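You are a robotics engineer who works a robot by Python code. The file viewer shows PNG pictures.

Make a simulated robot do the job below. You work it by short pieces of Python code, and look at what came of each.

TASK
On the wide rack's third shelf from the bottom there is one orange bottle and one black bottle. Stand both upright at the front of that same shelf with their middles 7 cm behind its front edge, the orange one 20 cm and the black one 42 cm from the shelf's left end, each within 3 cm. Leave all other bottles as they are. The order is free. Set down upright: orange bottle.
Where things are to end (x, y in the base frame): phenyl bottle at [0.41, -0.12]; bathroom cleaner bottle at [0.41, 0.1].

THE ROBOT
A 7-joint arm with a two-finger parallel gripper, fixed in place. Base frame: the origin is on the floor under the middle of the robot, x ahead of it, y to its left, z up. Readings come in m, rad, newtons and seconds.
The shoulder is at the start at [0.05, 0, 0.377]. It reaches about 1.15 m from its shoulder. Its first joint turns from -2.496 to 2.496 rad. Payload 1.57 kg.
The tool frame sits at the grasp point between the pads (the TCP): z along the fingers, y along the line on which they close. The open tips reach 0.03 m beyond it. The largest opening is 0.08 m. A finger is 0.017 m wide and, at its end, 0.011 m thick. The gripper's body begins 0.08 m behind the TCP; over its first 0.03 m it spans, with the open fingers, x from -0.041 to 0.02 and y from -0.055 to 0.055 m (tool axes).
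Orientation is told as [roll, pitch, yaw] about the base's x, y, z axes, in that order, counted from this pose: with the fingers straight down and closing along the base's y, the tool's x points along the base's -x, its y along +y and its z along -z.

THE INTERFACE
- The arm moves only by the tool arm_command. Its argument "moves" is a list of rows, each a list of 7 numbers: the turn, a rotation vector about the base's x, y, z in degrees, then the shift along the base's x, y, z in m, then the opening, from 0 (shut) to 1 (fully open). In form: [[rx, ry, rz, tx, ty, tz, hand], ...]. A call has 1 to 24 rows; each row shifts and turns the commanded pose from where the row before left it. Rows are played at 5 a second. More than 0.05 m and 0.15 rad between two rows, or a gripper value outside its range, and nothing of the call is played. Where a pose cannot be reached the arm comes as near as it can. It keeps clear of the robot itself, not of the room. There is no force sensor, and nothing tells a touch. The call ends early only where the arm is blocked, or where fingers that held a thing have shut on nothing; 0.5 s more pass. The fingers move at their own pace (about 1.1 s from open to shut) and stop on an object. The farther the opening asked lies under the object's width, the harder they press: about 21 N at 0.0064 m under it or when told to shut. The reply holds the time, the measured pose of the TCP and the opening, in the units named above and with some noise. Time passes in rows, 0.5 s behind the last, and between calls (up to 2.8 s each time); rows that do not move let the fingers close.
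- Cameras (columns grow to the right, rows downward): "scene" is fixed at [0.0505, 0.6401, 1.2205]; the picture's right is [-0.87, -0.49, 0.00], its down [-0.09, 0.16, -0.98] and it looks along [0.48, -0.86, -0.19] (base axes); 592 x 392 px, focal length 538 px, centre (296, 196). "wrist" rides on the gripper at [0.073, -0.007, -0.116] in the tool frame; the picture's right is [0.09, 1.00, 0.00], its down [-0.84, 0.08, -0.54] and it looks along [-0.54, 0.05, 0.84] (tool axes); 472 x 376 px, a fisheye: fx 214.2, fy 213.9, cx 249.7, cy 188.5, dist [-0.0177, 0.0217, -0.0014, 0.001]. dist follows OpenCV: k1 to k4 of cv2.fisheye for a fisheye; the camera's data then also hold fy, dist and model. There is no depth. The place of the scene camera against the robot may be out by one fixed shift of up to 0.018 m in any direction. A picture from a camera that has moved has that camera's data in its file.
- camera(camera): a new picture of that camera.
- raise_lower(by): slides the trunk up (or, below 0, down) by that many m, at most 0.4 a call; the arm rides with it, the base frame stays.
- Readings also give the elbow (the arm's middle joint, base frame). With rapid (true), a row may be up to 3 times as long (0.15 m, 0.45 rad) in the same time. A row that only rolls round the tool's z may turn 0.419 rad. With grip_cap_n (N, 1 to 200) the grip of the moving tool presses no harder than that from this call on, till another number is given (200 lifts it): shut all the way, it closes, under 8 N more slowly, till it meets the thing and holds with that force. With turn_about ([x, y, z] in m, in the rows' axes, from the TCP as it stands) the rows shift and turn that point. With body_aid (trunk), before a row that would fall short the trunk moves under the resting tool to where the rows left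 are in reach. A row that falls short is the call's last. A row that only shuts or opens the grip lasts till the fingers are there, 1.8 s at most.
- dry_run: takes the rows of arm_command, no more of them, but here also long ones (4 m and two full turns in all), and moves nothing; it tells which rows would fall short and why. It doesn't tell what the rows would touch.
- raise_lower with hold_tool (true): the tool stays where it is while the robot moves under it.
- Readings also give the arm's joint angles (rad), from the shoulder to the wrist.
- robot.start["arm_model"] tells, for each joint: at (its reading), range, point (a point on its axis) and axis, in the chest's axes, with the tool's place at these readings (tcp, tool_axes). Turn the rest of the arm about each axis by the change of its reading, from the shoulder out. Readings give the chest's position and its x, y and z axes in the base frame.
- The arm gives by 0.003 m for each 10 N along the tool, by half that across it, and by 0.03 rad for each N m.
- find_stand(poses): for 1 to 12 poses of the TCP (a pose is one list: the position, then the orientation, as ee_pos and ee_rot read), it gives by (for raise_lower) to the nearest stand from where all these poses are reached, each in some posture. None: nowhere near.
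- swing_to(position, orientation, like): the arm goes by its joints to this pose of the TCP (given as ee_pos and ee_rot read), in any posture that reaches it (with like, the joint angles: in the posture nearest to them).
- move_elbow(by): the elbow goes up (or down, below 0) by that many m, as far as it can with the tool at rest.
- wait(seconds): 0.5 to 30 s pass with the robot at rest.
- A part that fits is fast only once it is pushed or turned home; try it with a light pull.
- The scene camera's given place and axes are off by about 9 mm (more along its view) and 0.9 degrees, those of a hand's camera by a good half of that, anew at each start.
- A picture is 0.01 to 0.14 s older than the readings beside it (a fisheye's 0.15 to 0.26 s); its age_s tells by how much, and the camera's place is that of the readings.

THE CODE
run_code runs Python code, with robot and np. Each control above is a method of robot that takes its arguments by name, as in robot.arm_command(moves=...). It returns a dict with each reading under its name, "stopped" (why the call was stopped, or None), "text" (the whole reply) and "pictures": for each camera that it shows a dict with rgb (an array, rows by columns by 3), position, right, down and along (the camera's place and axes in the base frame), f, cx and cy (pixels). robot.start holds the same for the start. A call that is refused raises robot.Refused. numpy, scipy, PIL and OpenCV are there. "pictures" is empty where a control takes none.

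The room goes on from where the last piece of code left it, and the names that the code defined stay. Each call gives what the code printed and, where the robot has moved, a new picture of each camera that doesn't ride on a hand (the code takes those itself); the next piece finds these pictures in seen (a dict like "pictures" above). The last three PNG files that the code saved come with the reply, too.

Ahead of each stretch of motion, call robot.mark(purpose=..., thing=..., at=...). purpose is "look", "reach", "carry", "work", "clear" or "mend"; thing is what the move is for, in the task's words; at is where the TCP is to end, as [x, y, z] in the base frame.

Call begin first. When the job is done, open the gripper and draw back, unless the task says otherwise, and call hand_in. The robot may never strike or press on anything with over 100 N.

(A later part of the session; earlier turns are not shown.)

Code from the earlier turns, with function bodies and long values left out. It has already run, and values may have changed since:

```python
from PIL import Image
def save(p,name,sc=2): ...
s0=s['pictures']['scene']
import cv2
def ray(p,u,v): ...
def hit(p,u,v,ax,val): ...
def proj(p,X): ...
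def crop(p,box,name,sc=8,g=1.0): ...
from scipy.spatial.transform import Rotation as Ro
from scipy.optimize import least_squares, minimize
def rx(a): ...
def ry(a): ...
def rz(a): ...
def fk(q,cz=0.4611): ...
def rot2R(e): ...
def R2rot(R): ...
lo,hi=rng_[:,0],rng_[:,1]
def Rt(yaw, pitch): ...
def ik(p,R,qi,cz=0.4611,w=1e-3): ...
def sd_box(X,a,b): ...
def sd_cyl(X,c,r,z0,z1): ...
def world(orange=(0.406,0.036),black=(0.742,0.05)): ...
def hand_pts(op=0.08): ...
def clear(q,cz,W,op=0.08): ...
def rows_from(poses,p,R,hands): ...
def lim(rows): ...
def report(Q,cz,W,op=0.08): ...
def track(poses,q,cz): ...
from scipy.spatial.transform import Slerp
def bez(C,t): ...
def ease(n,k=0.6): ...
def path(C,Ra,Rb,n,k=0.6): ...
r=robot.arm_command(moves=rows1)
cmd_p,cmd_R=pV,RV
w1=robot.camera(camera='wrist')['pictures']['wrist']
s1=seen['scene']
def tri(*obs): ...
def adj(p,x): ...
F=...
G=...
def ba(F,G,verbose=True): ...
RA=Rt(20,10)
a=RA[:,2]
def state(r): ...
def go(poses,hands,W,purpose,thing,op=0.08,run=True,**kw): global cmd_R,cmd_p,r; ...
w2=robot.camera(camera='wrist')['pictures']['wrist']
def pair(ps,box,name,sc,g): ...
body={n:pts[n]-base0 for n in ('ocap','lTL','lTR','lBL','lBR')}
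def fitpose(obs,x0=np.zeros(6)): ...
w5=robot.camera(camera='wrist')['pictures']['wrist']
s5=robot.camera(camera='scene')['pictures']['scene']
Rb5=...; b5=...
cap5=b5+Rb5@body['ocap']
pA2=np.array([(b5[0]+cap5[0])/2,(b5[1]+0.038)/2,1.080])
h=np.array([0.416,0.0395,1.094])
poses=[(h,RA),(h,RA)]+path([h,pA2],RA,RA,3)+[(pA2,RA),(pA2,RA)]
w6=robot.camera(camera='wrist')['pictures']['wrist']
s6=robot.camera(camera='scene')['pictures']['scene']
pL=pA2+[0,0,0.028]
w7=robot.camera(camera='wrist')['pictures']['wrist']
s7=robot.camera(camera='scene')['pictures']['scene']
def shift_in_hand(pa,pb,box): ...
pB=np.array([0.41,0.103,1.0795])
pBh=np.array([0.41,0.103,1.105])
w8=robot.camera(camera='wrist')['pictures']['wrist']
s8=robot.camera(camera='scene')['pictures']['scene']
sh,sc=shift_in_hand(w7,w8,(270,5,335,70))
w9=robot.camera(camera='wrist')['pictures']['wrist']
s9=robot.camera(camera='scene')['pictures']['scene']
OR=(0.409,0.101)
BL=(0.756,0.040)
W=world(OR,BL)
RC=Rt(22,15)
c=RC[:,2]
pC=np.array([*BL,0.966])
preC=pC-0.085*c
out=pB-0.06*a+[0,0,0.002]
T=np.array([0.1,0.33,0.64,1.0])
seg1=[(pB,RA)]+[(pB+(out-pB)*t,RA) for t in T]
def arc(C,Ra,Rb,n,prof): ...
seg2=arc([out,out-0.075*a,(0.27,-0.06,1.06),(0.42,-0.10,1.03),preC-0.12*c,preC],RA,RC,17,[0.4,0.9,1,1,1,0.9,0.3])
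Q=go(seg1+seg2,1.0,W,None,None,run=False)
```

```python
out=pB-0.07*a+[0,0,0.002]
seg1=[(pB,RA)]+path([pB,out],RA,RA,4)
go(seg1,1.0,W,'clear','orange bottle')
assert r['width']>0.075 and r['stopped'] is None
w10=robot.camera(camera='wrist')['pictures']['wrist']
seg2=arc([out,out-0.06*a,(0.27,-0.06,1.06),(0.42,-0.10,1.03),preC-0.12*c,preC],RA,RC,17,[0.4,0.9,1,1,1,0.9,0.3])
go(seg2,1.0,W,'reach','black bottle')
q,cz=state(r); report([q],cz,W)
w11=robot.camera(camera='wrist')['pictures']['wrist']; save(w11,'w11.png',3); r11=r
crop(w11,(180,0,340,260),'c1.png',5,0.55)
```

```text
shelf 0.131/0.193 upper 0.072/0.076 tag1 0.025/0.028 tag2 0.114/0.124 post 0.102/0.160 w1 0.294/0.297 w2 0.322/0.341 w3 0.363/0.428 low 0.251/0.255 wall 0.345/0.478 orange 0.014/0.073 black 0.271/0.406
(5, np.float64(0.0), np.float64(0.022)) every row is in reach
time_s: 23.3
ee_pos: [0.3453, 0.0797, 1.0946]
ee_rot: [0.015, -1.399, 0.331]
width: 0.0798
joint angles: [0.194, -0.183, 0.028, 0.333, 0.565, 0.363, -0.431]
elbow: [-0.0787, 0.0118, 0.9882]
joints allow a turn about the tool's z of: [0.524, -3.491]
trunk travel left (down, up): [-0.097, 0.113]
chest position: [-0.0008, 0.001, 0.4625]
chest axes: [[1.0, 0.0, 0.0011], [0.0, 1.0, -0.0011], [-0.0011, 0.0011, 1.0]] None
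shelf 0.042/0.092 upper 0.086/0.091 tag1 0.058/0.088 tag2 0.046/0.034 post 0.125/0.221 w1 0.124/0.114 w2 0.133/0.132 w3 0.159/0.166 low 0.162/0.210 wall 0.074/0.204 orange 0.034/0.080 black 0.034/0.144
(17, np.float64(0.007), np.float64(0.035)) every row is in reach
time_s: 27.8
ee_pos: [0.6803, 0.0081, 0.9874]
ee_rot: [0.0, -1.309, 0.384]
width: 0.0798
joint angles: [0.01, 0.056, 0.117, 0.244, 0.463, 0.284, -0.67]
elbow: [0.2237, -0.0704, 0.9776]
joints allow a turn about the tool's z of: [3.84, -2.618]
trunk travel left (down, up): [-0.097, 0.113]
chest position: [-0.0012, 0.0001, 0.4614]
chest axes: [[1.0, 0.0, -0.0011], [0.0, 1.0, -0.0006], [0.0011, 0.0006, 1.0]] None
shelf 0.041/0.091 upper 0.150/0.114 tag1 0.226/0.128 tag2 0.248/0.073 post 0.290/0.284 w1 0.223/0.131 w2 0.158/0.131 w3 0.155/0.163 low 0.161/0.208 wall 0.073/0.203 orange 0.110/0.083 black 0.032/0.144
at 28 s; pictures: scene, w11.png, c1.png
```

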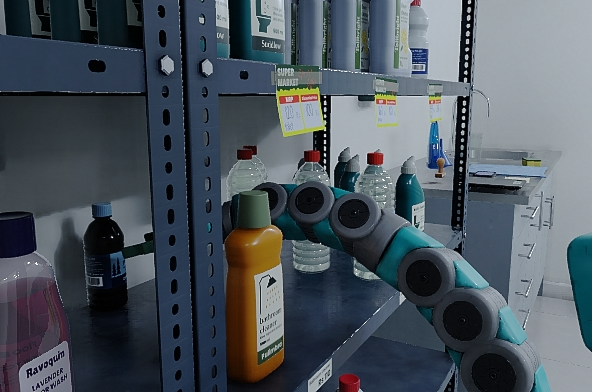

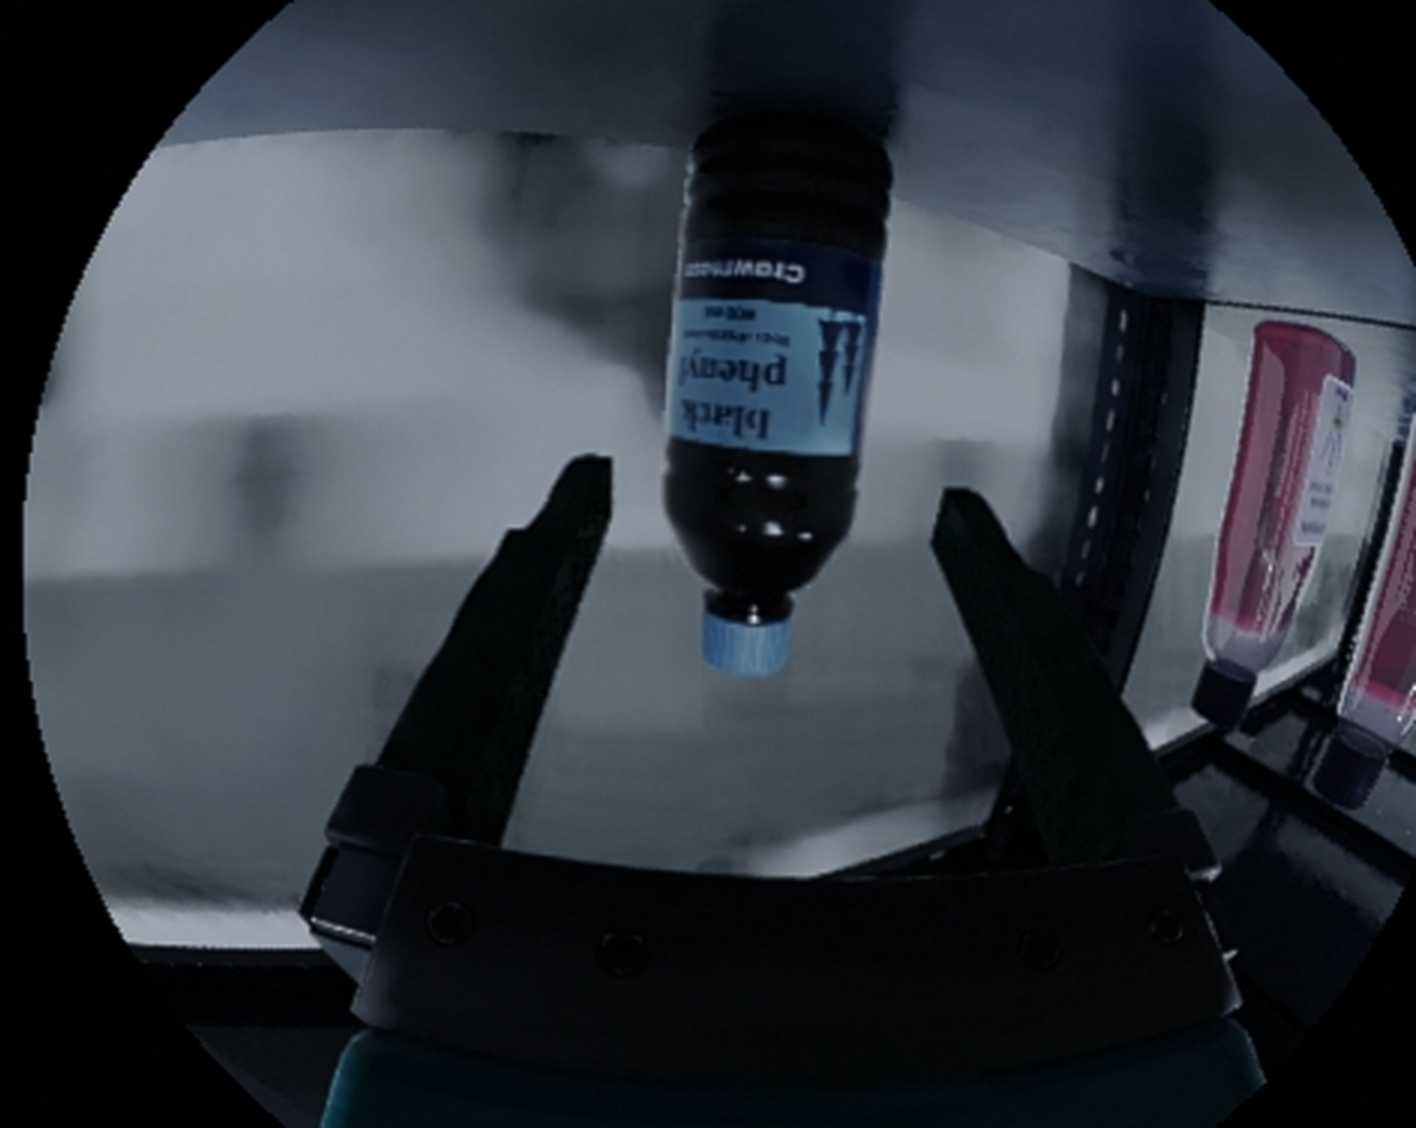

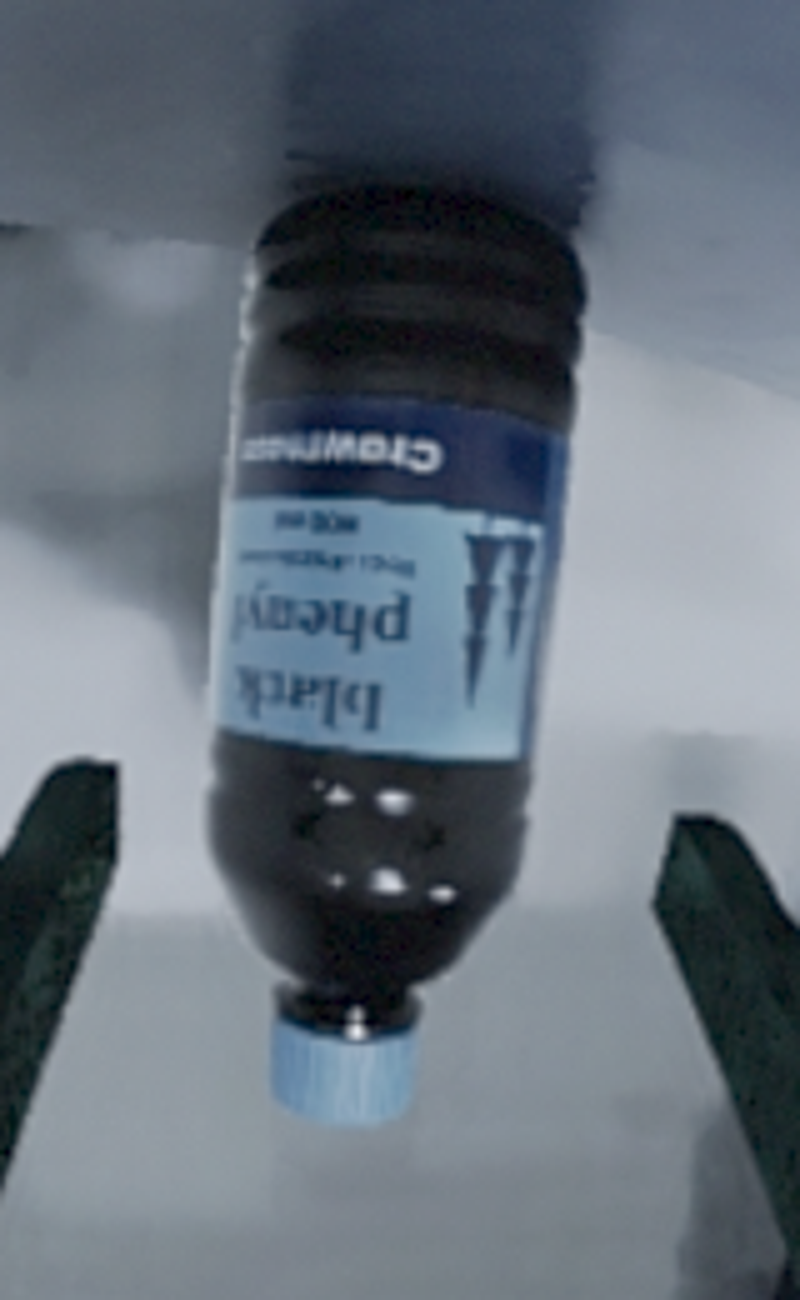

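```python
s11=seen['scene']
F['bcap'].append((w11,180+343/5,1092/5))
F['bTL']=[(s1,60+400/8,185+553/8),(w11,180+519/5,760/5)]
F['bBL']=[(s1,60+412/8,185+743/8),(w11,180+545/5,521/5)]
cal,pts=ba(F,G)
wa=adj(w11,cal)
for (uL,vL),(uR,vR) in [((229,420),(572,455)),((219,570),(556,600)),((210,715),(535,745))]:
    o,dL=ray(wa,180+uL/5,vL/5); _,dR=ray(wa,180+uR/5,vR/5)
    aL,aR=np.arctan2(dL[1],dL[0]),np.arctan2(dR[1],dR[0]); D=np.linalg.norm(pts['bcap'][:2]-o[:2]); am=(aL+aR)/2
    cen=o[:2]+D*np.array([np.cos(am),np.sin(am)]); print(cen,'diam',2*D*np.sin((aR-aL)/2),'z',o[2]+D*dL[2]/np.hypot(*dL[:2]), 'tool', rot2R(r['ee_rot']).T@(np.r_[cen,0.966]-r['ee_pos']))
print('front base',hit(wa,180+425/5,186/5,2,0.873))
print('back edge',hit(wa,400/3,128/3,2,0.873),hit(wa,1000/3,237/3,2,0.873))
print('orange',hit(adj(s11,cal),253.5,192,2,pts['ocap'][2]))
```

```text
[ 0.001  -0.0001 -0.0189  0.0113  0.0011  0.0068] [-0.0072  0.0004  0.0033 -0.0121  0.0001  0.    ] [ 0.0012 -0.0022] 16.09199227639597
ocap [0.4104 0.0276 1.1096] [0.0027 0.0012 0.0013] [[0.2, -0.5], [0.3, 0.8], [-0.1, -1.2]]
bcap [0.7585 0.0393 1.0533] [0.004  0.002  0.0017] [[0.0, -0.3], [-0.4, -0.4], [0.2, -0.1]]
tag [0.3337 0.0569 1.1873] [0.0024 0.0017 0.0014] [[0.0, -0.0], [0.0, -0.0]]
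lTL [0.3919 0.0593 1.0132] [0.0027 0.0015 0.001 ] [[0.1, 0.2], [1.1, 0.3], [-0.5, -0.0]]
lTR [ 0.3879 -0.0011  1.013 ] [0.0028 0.0011 0.0011] [[-0.1, -0.9], [0.7, -0.0], [-0.2, -0.3]]
lBL [0.3909 0.0556 0.8932] [0.0031 0.0019 0.0024] [[0.3, 0.8], [-0.3, 1.2]]
lBR [ 0.3865 -0.0006  0.8939] [0.0031 0.0016 0.002 ] [[-0.2, -0.6], [0.2, -0.5]]
w2 [ 0.5465 -0.3176  1.1187] [0.0048 0.0037 0.002 ] [[-0.1, 0.2], [-0.1, 0.2]]
w1 [ 0.4158 -0.3342  1.1185] [0.0042 0.0039 0.0019] [[0.0, -0.1], [0.0, -0.0]]
w3 [ 0.6894 -0.2848  1.1194] [0.0059 0.0038 0.0022] [[0.1, -0.2], [0.2, 0.4], [-0.1, -0.6]]
prL [0.3423 0.0866 0.8657] [0.0028 0.002  0.0021] [[0.2, 0.2], [-0.2, 0.3]]
prR [0.3415 0.0152 0.8648] [0.0029 0.0016 0.0021] [[-0.0, -0.0], [0.0, -0.0]]
bTL [0.7301 0.0544 0.974 ] [0.004  0.0024 0.001 ] [[0.0, -0.4], [0.1, -0.2]]
bBL [0.7307 0.0544 0.9303] [0.0041 0.0024 0.0012] [[0.1, 1.1], [-0.1, 0.3]]
[0.7591 0.0381] diam 0.06661003718856755 z 0.9140369830489875 tool [-0.0012 -0.0017  0.087 ]
[0.759  0.0383] diam 0.0657538877419679 z 0.944264814426256 tool [-0.0012 -0.0015  0.087 ]
[0.7591 0.0381] diam 0.06460904823152921 z 0.9732606146660719 tool [-0.0012 -0.0017  0.087 ]
front base [0.7306 0.0247 0.873 ]
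back edge [ 0.7861 -0.0877  0.873 ] [0.7907 0.165  0.873 ]
orange [0.4124 0.0996 1.1096]
at 28 s; pictures: none, as the robot has not moved
```

```python
A_=lambda p:adj(p,cal)
print(tri((A_(w1),525/3,345/3),(A_(w2),405/3,220/3),(A_(w11),268/3,425/3)))
print(tri((A_(s1),205/3,655/3),(A_(w11),965/3,700/3)))
# horizontal shadow edge of the upper shelf on the wall, as seen from different heights
for xw in (0.79,0.80,0.82,0.84,0.86,0.88):
    print(xw,[hit(A_(p),u/3,v/3,0,xw)[1:] for p,u,v in [(w1,620,410),(w11,635,547),(w11,400,556),(s1,400,600),(s1,170,635)]])
crop(w11,(0,0,472,376),'c1.png',3,0.6); crop(s1,(30,170,160,330),'c2.png',7,0.7)
```

```text
(array([ 0.8318, -0.1424,  0.9762]), [0.0003, 0.0016, 0.0014])
(array([0.7253, 0.1262, 1.0586]), [0.0104, 0.0104])
0.79 [array([-0.0409,  1.0404]), array([0.0042, 1.0201]), array([-0.0832,  1.0195]), array([-0.0612,  1.0401]), array([0.1033, 1.0485])]
0.8 [array([-0.04  ,  1.0404]), array([0.0068, 1.0233]), array([-0.0845,  1.0227]), array([-0.0707,  1.0377]), array([0.0959, 1.0462])]
0.82 [array([-0.0381,  1.0405]), array([0.0119, 1.0298]), array([-0.0872,  1.0291]), array([-0.0899,  1.0327]), array([0.0812, 1.0415])]
0.84 [array([-0.0362,  1.0406]), array([0.017 , 1.0363]), array([-0.0899,  1.0355]), array([-0.109 ,  1.0278]), array([0.0665, 1.0368])]
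0.86 [array([-0.0343,  1.0407]), array([0.0222, 1.0428]), array([-0.0927,  1.042 ]), array([-0.1281,  1.0229]), array([0.0517, 1.0321])]
0.88 [array([-0.0324,  1.0408]), array([0.0273, 1.0492]), array([-0.0954,  1.0484]), array([-0.1473,  1.018 ]), array([0.037 , 1.0274])]
at 28 s; pictures: c1.png, c2.png
```

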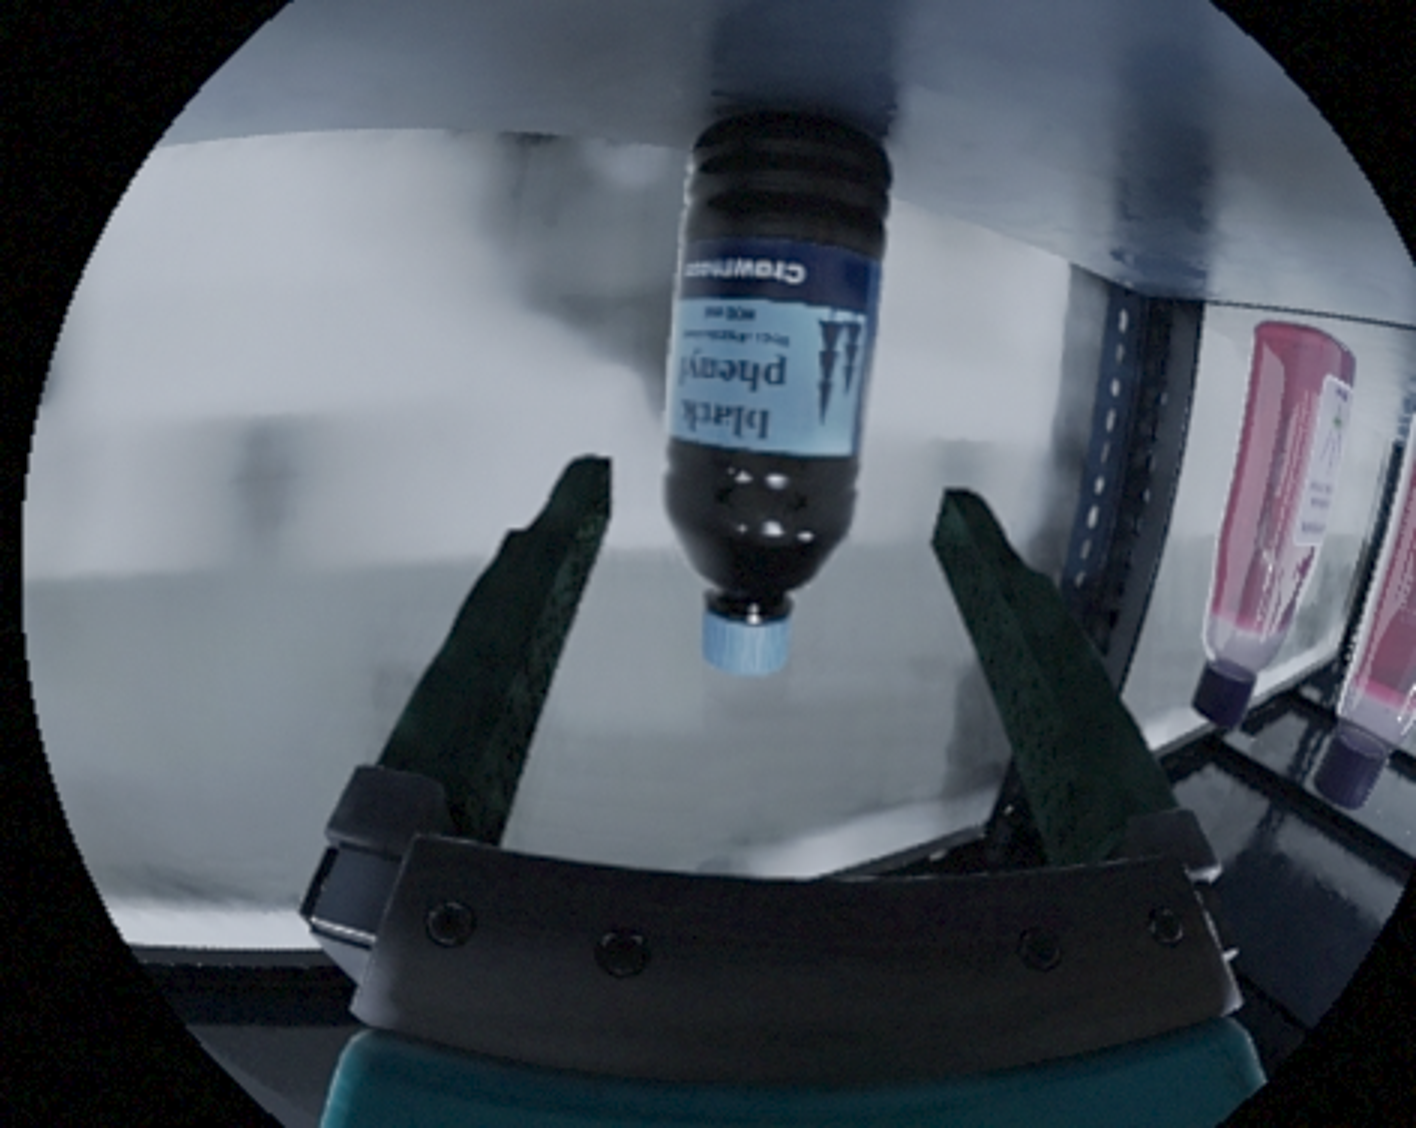

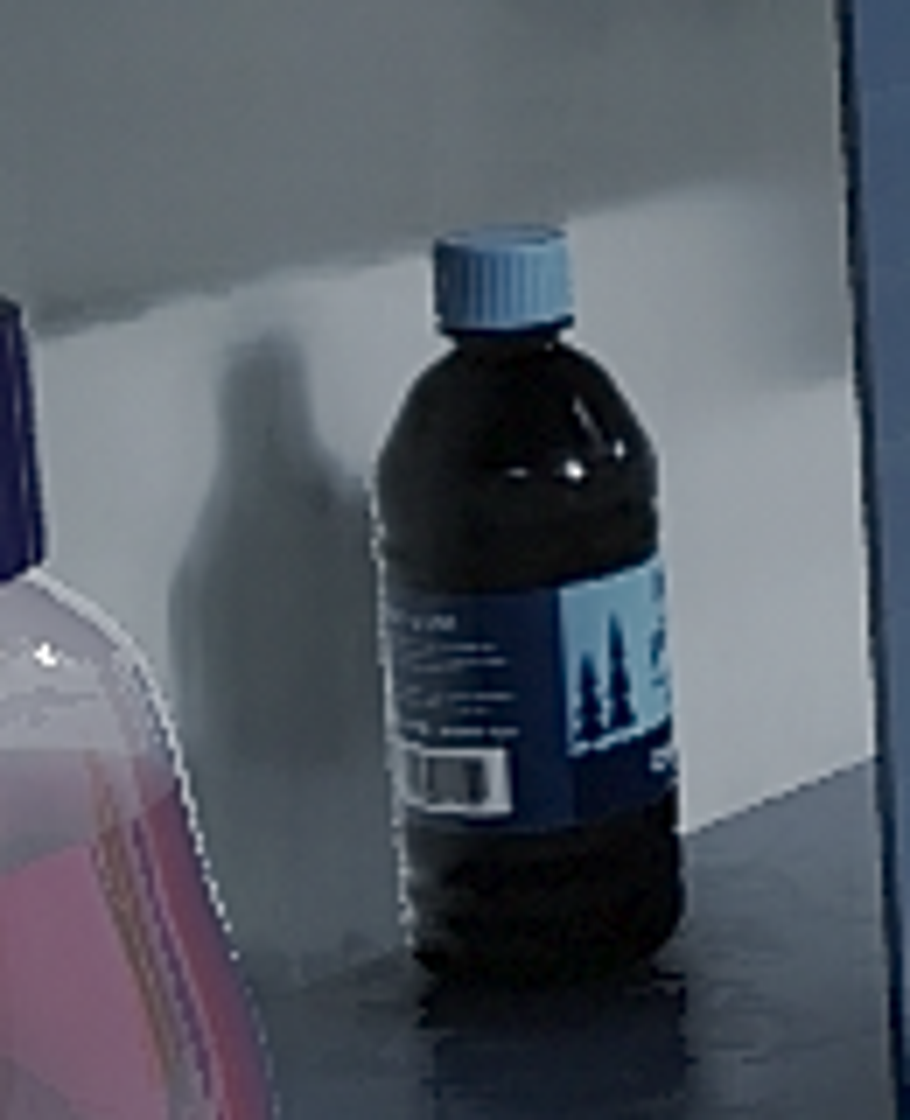

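```python
BL=(0.759,0.0385); W=world(OR,BL); W['wall']=lambda X:0.828-X[:,0]
ch=np.array([np.cos(np.radians(22)),np.sin(np.radians(22)),0])
pC=np.array([*BL,0.963])-0.004*ch
go(path([cmd_p,pC],RC,RC,7,0.7),1.0,W,'reach','black bottle')
err=rot2R(r['ee_rot']).T@(pC-r['ee_pos']); print(err)
w12=robot.camera(camera='wrist')['pictures']['wrist']
if np.abs(err).max()<0.004:
    go([(pC,RC)],0.0,W,None,None)
rgC=r; q,cz=state(r); report([q],cz,W)
w13=robot.camera(camera='wrist')['pictures']['wrist']; pair([w12,w13],(130,0,400,320),'c1.png',3,0.55)
```

```text
shelf 0.017/0.039 upper 0.151/0.116 tag1 0.230/0.127 tag2 0.255/0.076 post 0.288/0.250 w1 0.230/0.136 w2 0.164/0.136 w3 0.158/0.159 low 0.137/0.146 wall 0.027/0.157 orange 0.112/0.060 black 0.006/0.066
(7, np.float64(0.0), np.float64(0.016)) every row is in reach
time_s: 29.6
ee_pos: [0.7562, 0.0377, 0.9653]
ee_rot: [0.003, -1.308, 0.382]
width: 0.0798
joint angles: [-0.031, 0.12, 0.091, 0.194, 0.483, 0.278, -0.627]
elbow: [0.2971, -0.0476, 0.9572]
joints allow a turn about the tool's z of: [3.665, -2.443]
trunk travel left (down, up): [-0.097, 0.113]
chest position: [-0.0009, 0.0002, 0.4614]
chest axes: [[1.0, 0.0, -0.0017], [0.0, 1.0, -0.0008], [0.0017, 0.0008, 1.0]] None
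[ 0.0025 -0.0003 -0.0005]
shelf 0.017/0.039 upper 0.174/0.139 tag1 0.301/0.146 tag2 0.332/0.122 post 0.313/0.250 w1 0.289/0.157 w2 0.211/0.145 w3 0.161/0.159 low 0.137/0.146 wall 0.027/0.157 orange 0.172/0.060 black 0.007/0.066
(1, np.float64(0.0), np.float64(0.0)) every row is in reach
time_s: 30.8
ee_pos: [0.7566, 0.0369, 0.9656]
ee_rot: [0.002, -1.306, 0.382]
width: 0.0659
joint angles: [-0.028, 0.122, 0.089, 0.192, 0.482, 0.281, -0.621]
elbow: [0.2949, -0.048, 0.9579]
joints allow a turn about the tool's z of: [3.665, -2.443]
trunk travel left (down, up): [-0.097, 0.113]
chest position: [-0.0009, 0.0001, 0.4613]
chest axes: [[1.0, 0.0, -0.0017], [0.0, 1.0, -0.0006], [0.0017, 0.0006, 1.0]] None
shelf 0.022/0.040 upper 0.169/0.134 tag1 0.298/0.143 tag2 0.329/0.118 post 0.312/0.250 w1 0.287/0.157 w2 0.211/0.145 w3 0.161/0.160 low 0.142/0.146 wall 0.028/0.158 orange 0.170/0.060 black 0.006/0.067
at 31 s; pictures: scene, c1.png
```

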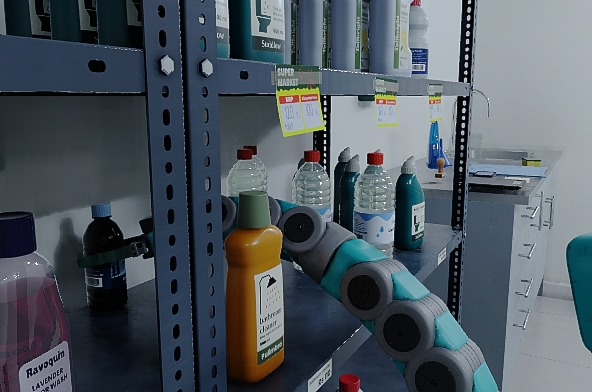

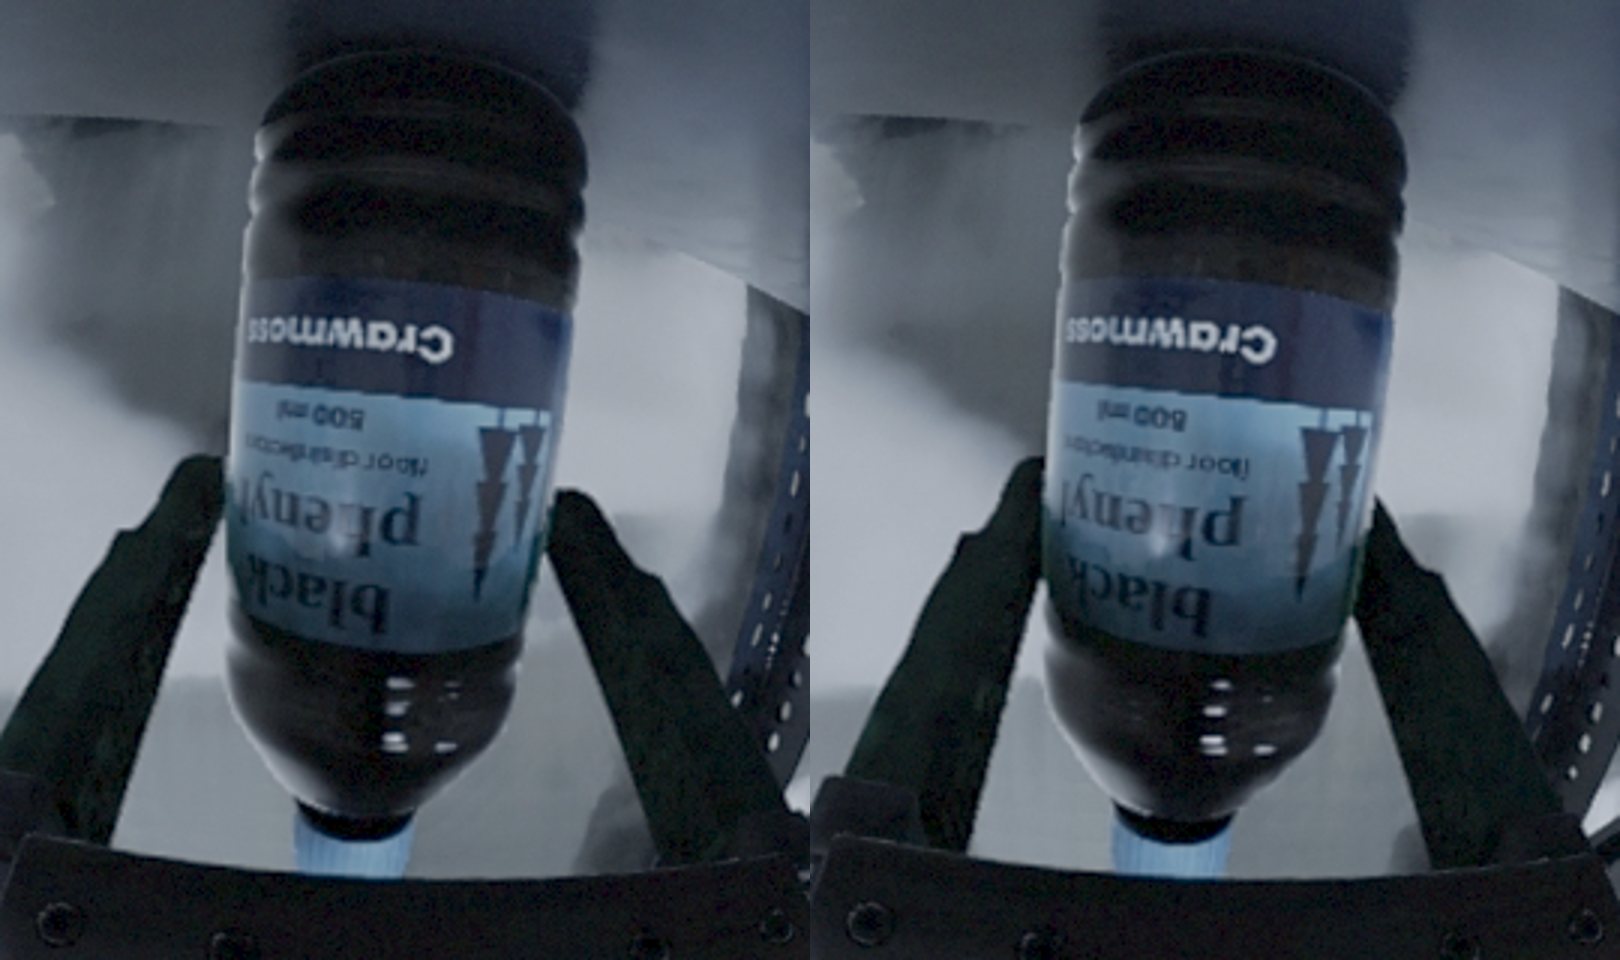

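```python
W=world(OR,None); W['wall']=lambda X:0.828-X[:,0]
pD=np.array([0.41,-0.12,0.964])-0.002*ch; up=np.array([0,0,0.045]); pDh=pD+[0,0,0.028]
l1=pC+[0,0,0.028]
poses=[(pC+[0,0,z],RC) for z in (0.005,0.015,0.028)]+arc([l1,pC+up*1.35,pC+up-0.08*ch,pD+up+0.08*ch,pD+up*1.2,pDh],RC,RC,19,[0.45,0.9,1,1,1,0.9,0.55,0.15])
for p_,_ in poses: print(p_)
Q=go(poses+[(pD,RC),(pD-0.11*c,RC)],0.0,W,None,None,op=0.066,run=False)
robot.mark(purpose='carry',thing='black bottle',at=pD.tolist())
go(poses,0.0,W,None,None,op=0.066)
w14=robot.camera(camera='wrist')['pictures']['wrist']; s14=robot.camera(camera='scene')['pictures']['scene']
sh,sc=shift_in_hand(w13,w14,(225,100,310,200)); print(sh,sc)
if np.abs(sh).max()<=2 and np.linalg.norm(np.array(r['ee_pos'])-pDh)<0.005 and r['stopped'] is None:
    go(path([pDh,pD],RC,RC,5,0.8),0.0,W,None,None,op=0.066)
w15=robot.camera(camera='wrist')['pictures']['wrist']; s15=robot.camera(camera='scene')['pictures']['scene']
print(shift_in_hand(w13,w15,(225,100,310,200)))
pair([w14,w15],(130,0,400,320),'c1.png',3,0.55); pair([s14,s15],(270,160,470,360),'c2.png',4,0.6)
```

```text
[0.7553 0.037  0.968 ]
[0.7553 0.037  0.978 ]
[0.7553 0.037  0.991 ]
[0.7504 0.035  1.0013]
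[0.7361 0.0287 1.007 ]
[0.7168 0.0201 1.0097]
[0.6945 0.01   1.0109]
[ 0.6712 -0.0006  1.0114]
[ 0.6471 -0.0117  1.0116]
[ 0.6228 -0.0229  1.0116]
[ 0.5985 -0.0341  1.0114]
[ 0.5743 -0.0453  1.0112]
[ 0.55   -0.0565  1.011 ]
[ 0.5257 -0.0677  1.0107]
[ 0.5021 -0.0786  1.0103]
[ 0.4795 -0.089   1.0097]
[ 0.458  -0.0987  1.0087]
[ 0.44   -0.1069  1.0072]
[ 0.4252 -0.1134  1.0049]
[ 0.4145 -0.1181  1.0012]
[ 0.4089 -0.1204  0.9959]
[ 0.4081 -0.1207  0.992 ]
shelf 0.022/0.033 upper 0.126/0.092 tag1 0.137/0.116 tag2 0.074/0.037 post 0.290/0.245 w1 0.082/0.088 w2 0.115/0.121 w3 0.152/0.158 low 0.142/0.131 wall 0.029/0.157 orange 0.088/0.057
(24, np.float64(0.0), np.float64(0.11)) every row is in reach
shelf 0.022/0.033 upper 0.126/0.092 tag1 0.137/0.116 tag2 0.074/0.037 post 0.290/0.245 w1 0.082/0.088 w2 0.115/0.121 w3 0.152/0.158 low 0.142/0.131 wall 0.029/0.157 orange 0.088/0.057
(22, np.float64(0.0), np.float64(0.027)) every row is in reach
time_s: 36.3
ee_pos: [0.4071, -0.1208, 0.9918]
ee_rot: [-0.002, -1.309, 0.385]
width: 0.0659
joint angles: [0.326, -0.127, 0.318, 0.34, 0.223, 0.382, -0.785]
elbow: [-0.0271, -0.1439, 0.9534]
joints allow a turn about the tool's z of: [3.491, -3.316]
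trunk travel left (down, up): [-0.097, 0.113]
chest position: [0.0004, -0.0002, 0.4618]
chest axes: [[1.0, 0.0, 0.0004], [0.0, 1.0, 0.0], [-0.0004, 0.0, 1.0]] None
[0 0] 0.9290945529937744
shelf 0.045/0.097 upper 0.151/0.144 tag1 0.177/0.207 tag2 0.094/0.088 post 0.327/0.328 w1 0.082/0.102 w2 0.125/0.195 w3 0.219/0.328 low 0.155/0.215 wall 0.377/0.504 orange 0.128/0.206
(5, np.float64(0.0), np.float64(0.008)) every row is in reach
time_s: 37.6
ee_pos: [0.4068, -0.1213, 0.9655]
ee_rot: [-0.002, -1.309, 0.387]
width: 0.0659
joint angles: [0.36, -0.138, 0.351, 0.37, 0.183, 0.361, -0.813]
elbow: [-0.0331, -0.1458, 0.945]
joints allow a turn about the tool's z of: [2.443, -3.316]
trunk travel left (down, up): [-0.097, 0.113]
chest position: [0.0004, -0.0002, 0.4618]
chest axes: [[1.0, 0.0, 0.0004], [0.0, 1.0, 0.0], [-0.0004, 0.0, 1.0]] None
(array([0, 0]), 0.9310704469680786)
at 38 s; pictures: scene, c1.png, c2.png
```

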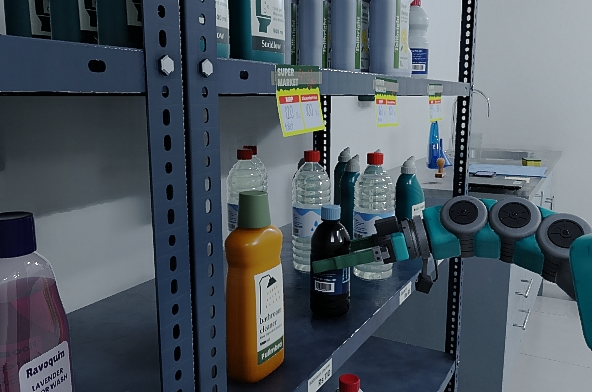

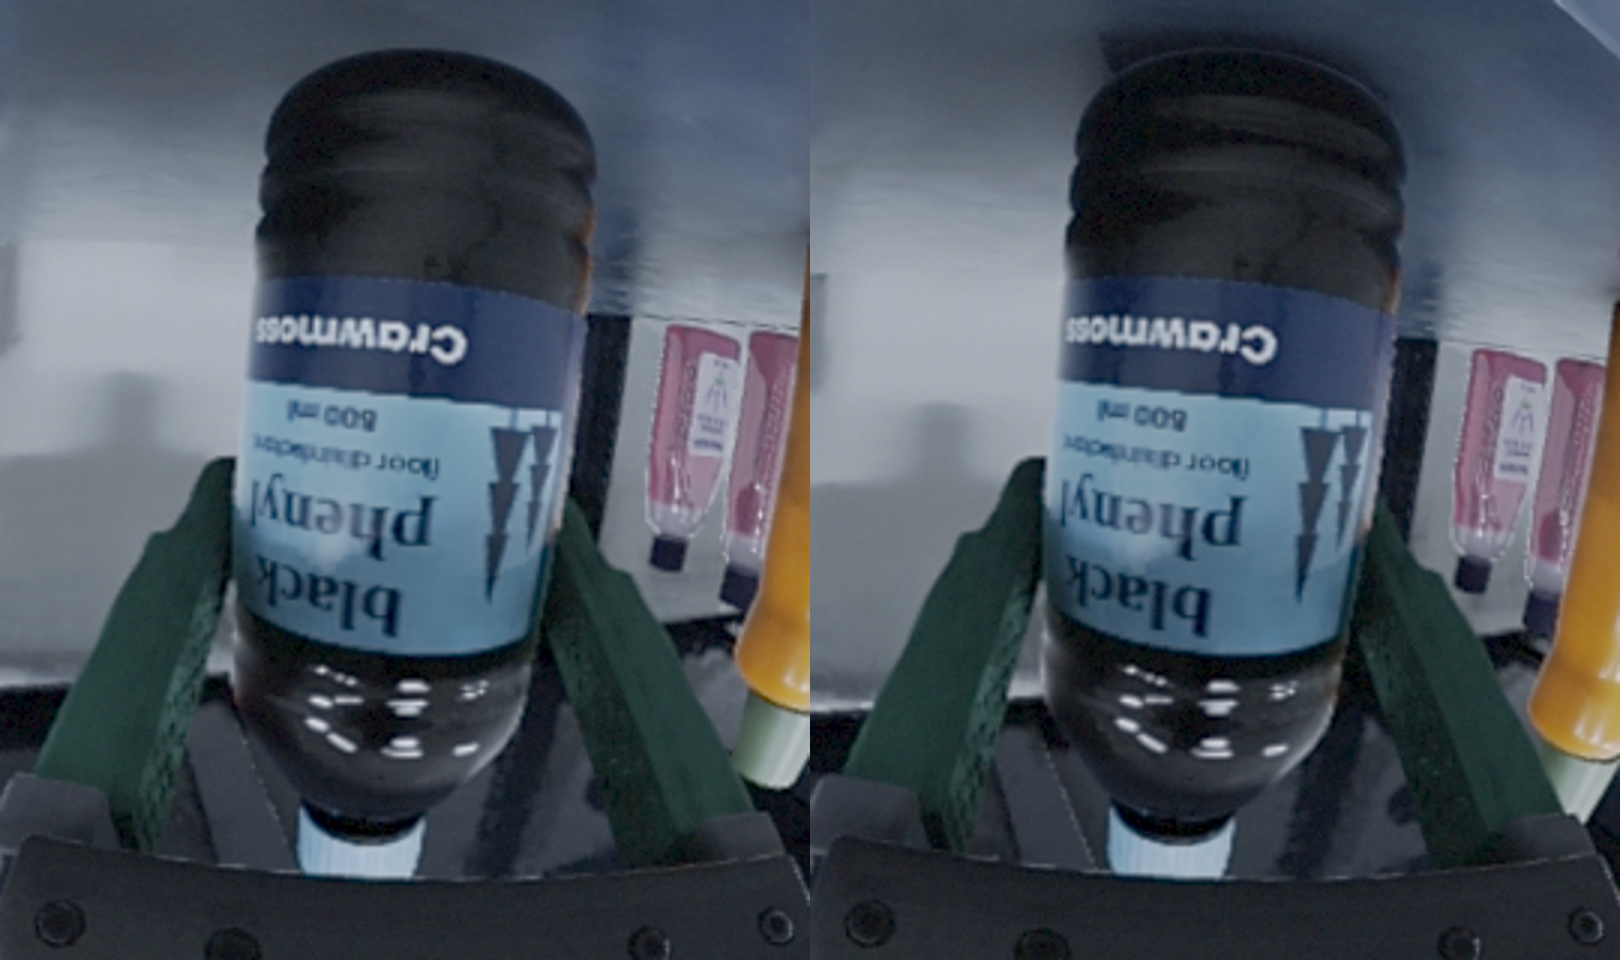

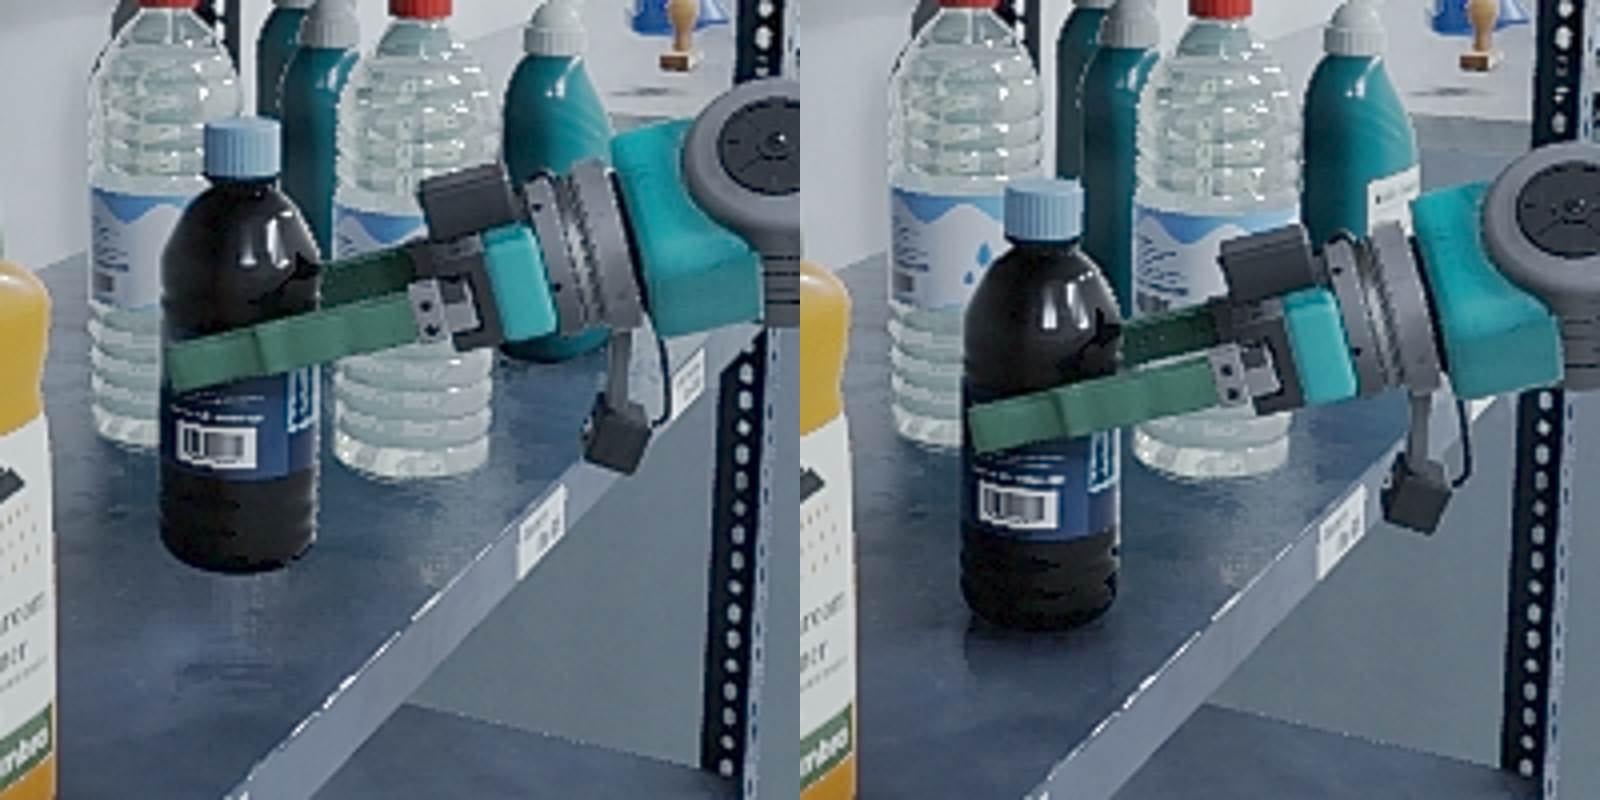

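```python
W=world(OR,(0.41,-0.12)); pD2=pD-[0,0,0.0015]; end=pD-0.13*c
poses=[(pD2,RC),(pD2,RC)]+path([pD2,end],RC,RC,9,0.8)
go(poses,[0]+[1]*10,W,'clear','black bottle')
w16=robot.camera(camera='wrist')['pictures']['wrist']; s16=robot.camera(camera='scene')['pictures']['scene']
save(w16,'w16.png',3); save(s16,'s16.png',3)
dif=np.abs(s16['rgb'].astype(int)-s0['rgb'].astype(int)).max(-1); Image.fromarray(np.clip(dif*4,0,255).astype(np.uint8)).resize((1184,784)).save('dif.png')
```

```text
shelf 0.044/0.095 upper 0.174/0.169 tag1 0.195/0.222 tag2 0.117/0.112 post 0.320/0.328 w1 0.082/0.102 w2 0.119/0.195 w3 0.214/0.328 low 0.154/0.213 wall 0.346/0.476 orange 0.121/0.206 black 0.007/0.064
(11, np.float64(0.0), np.float64(0.02)) every row is in reach
time_s: 40.5
ee_pos: [0.2917, -0.1672, 0.9984]
ee_rot: [-0.002, -1.309, 0.387]
width: 0.0799
joint angles: [0.475, -0.157, 0.401, 0.3, 0.136, 0.49, -0.798]
elbow: [-0.1029, -0.1499, 0.9294]
joints allow a turn about the tool's z of: [4.189, -3.142]
trunk travel left (down, up): [-0.097, 0.113]
chest position: [-0.0012, 0.0009, 0.4631]
chest axes: [[1.0, 0.0, 0.0013], [0.0, 1.0, 0.0], [-0.0013, 0.0, 1.0]] None
at 41 s; pictures: scene, w16.png, s16.png, dif.png
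```

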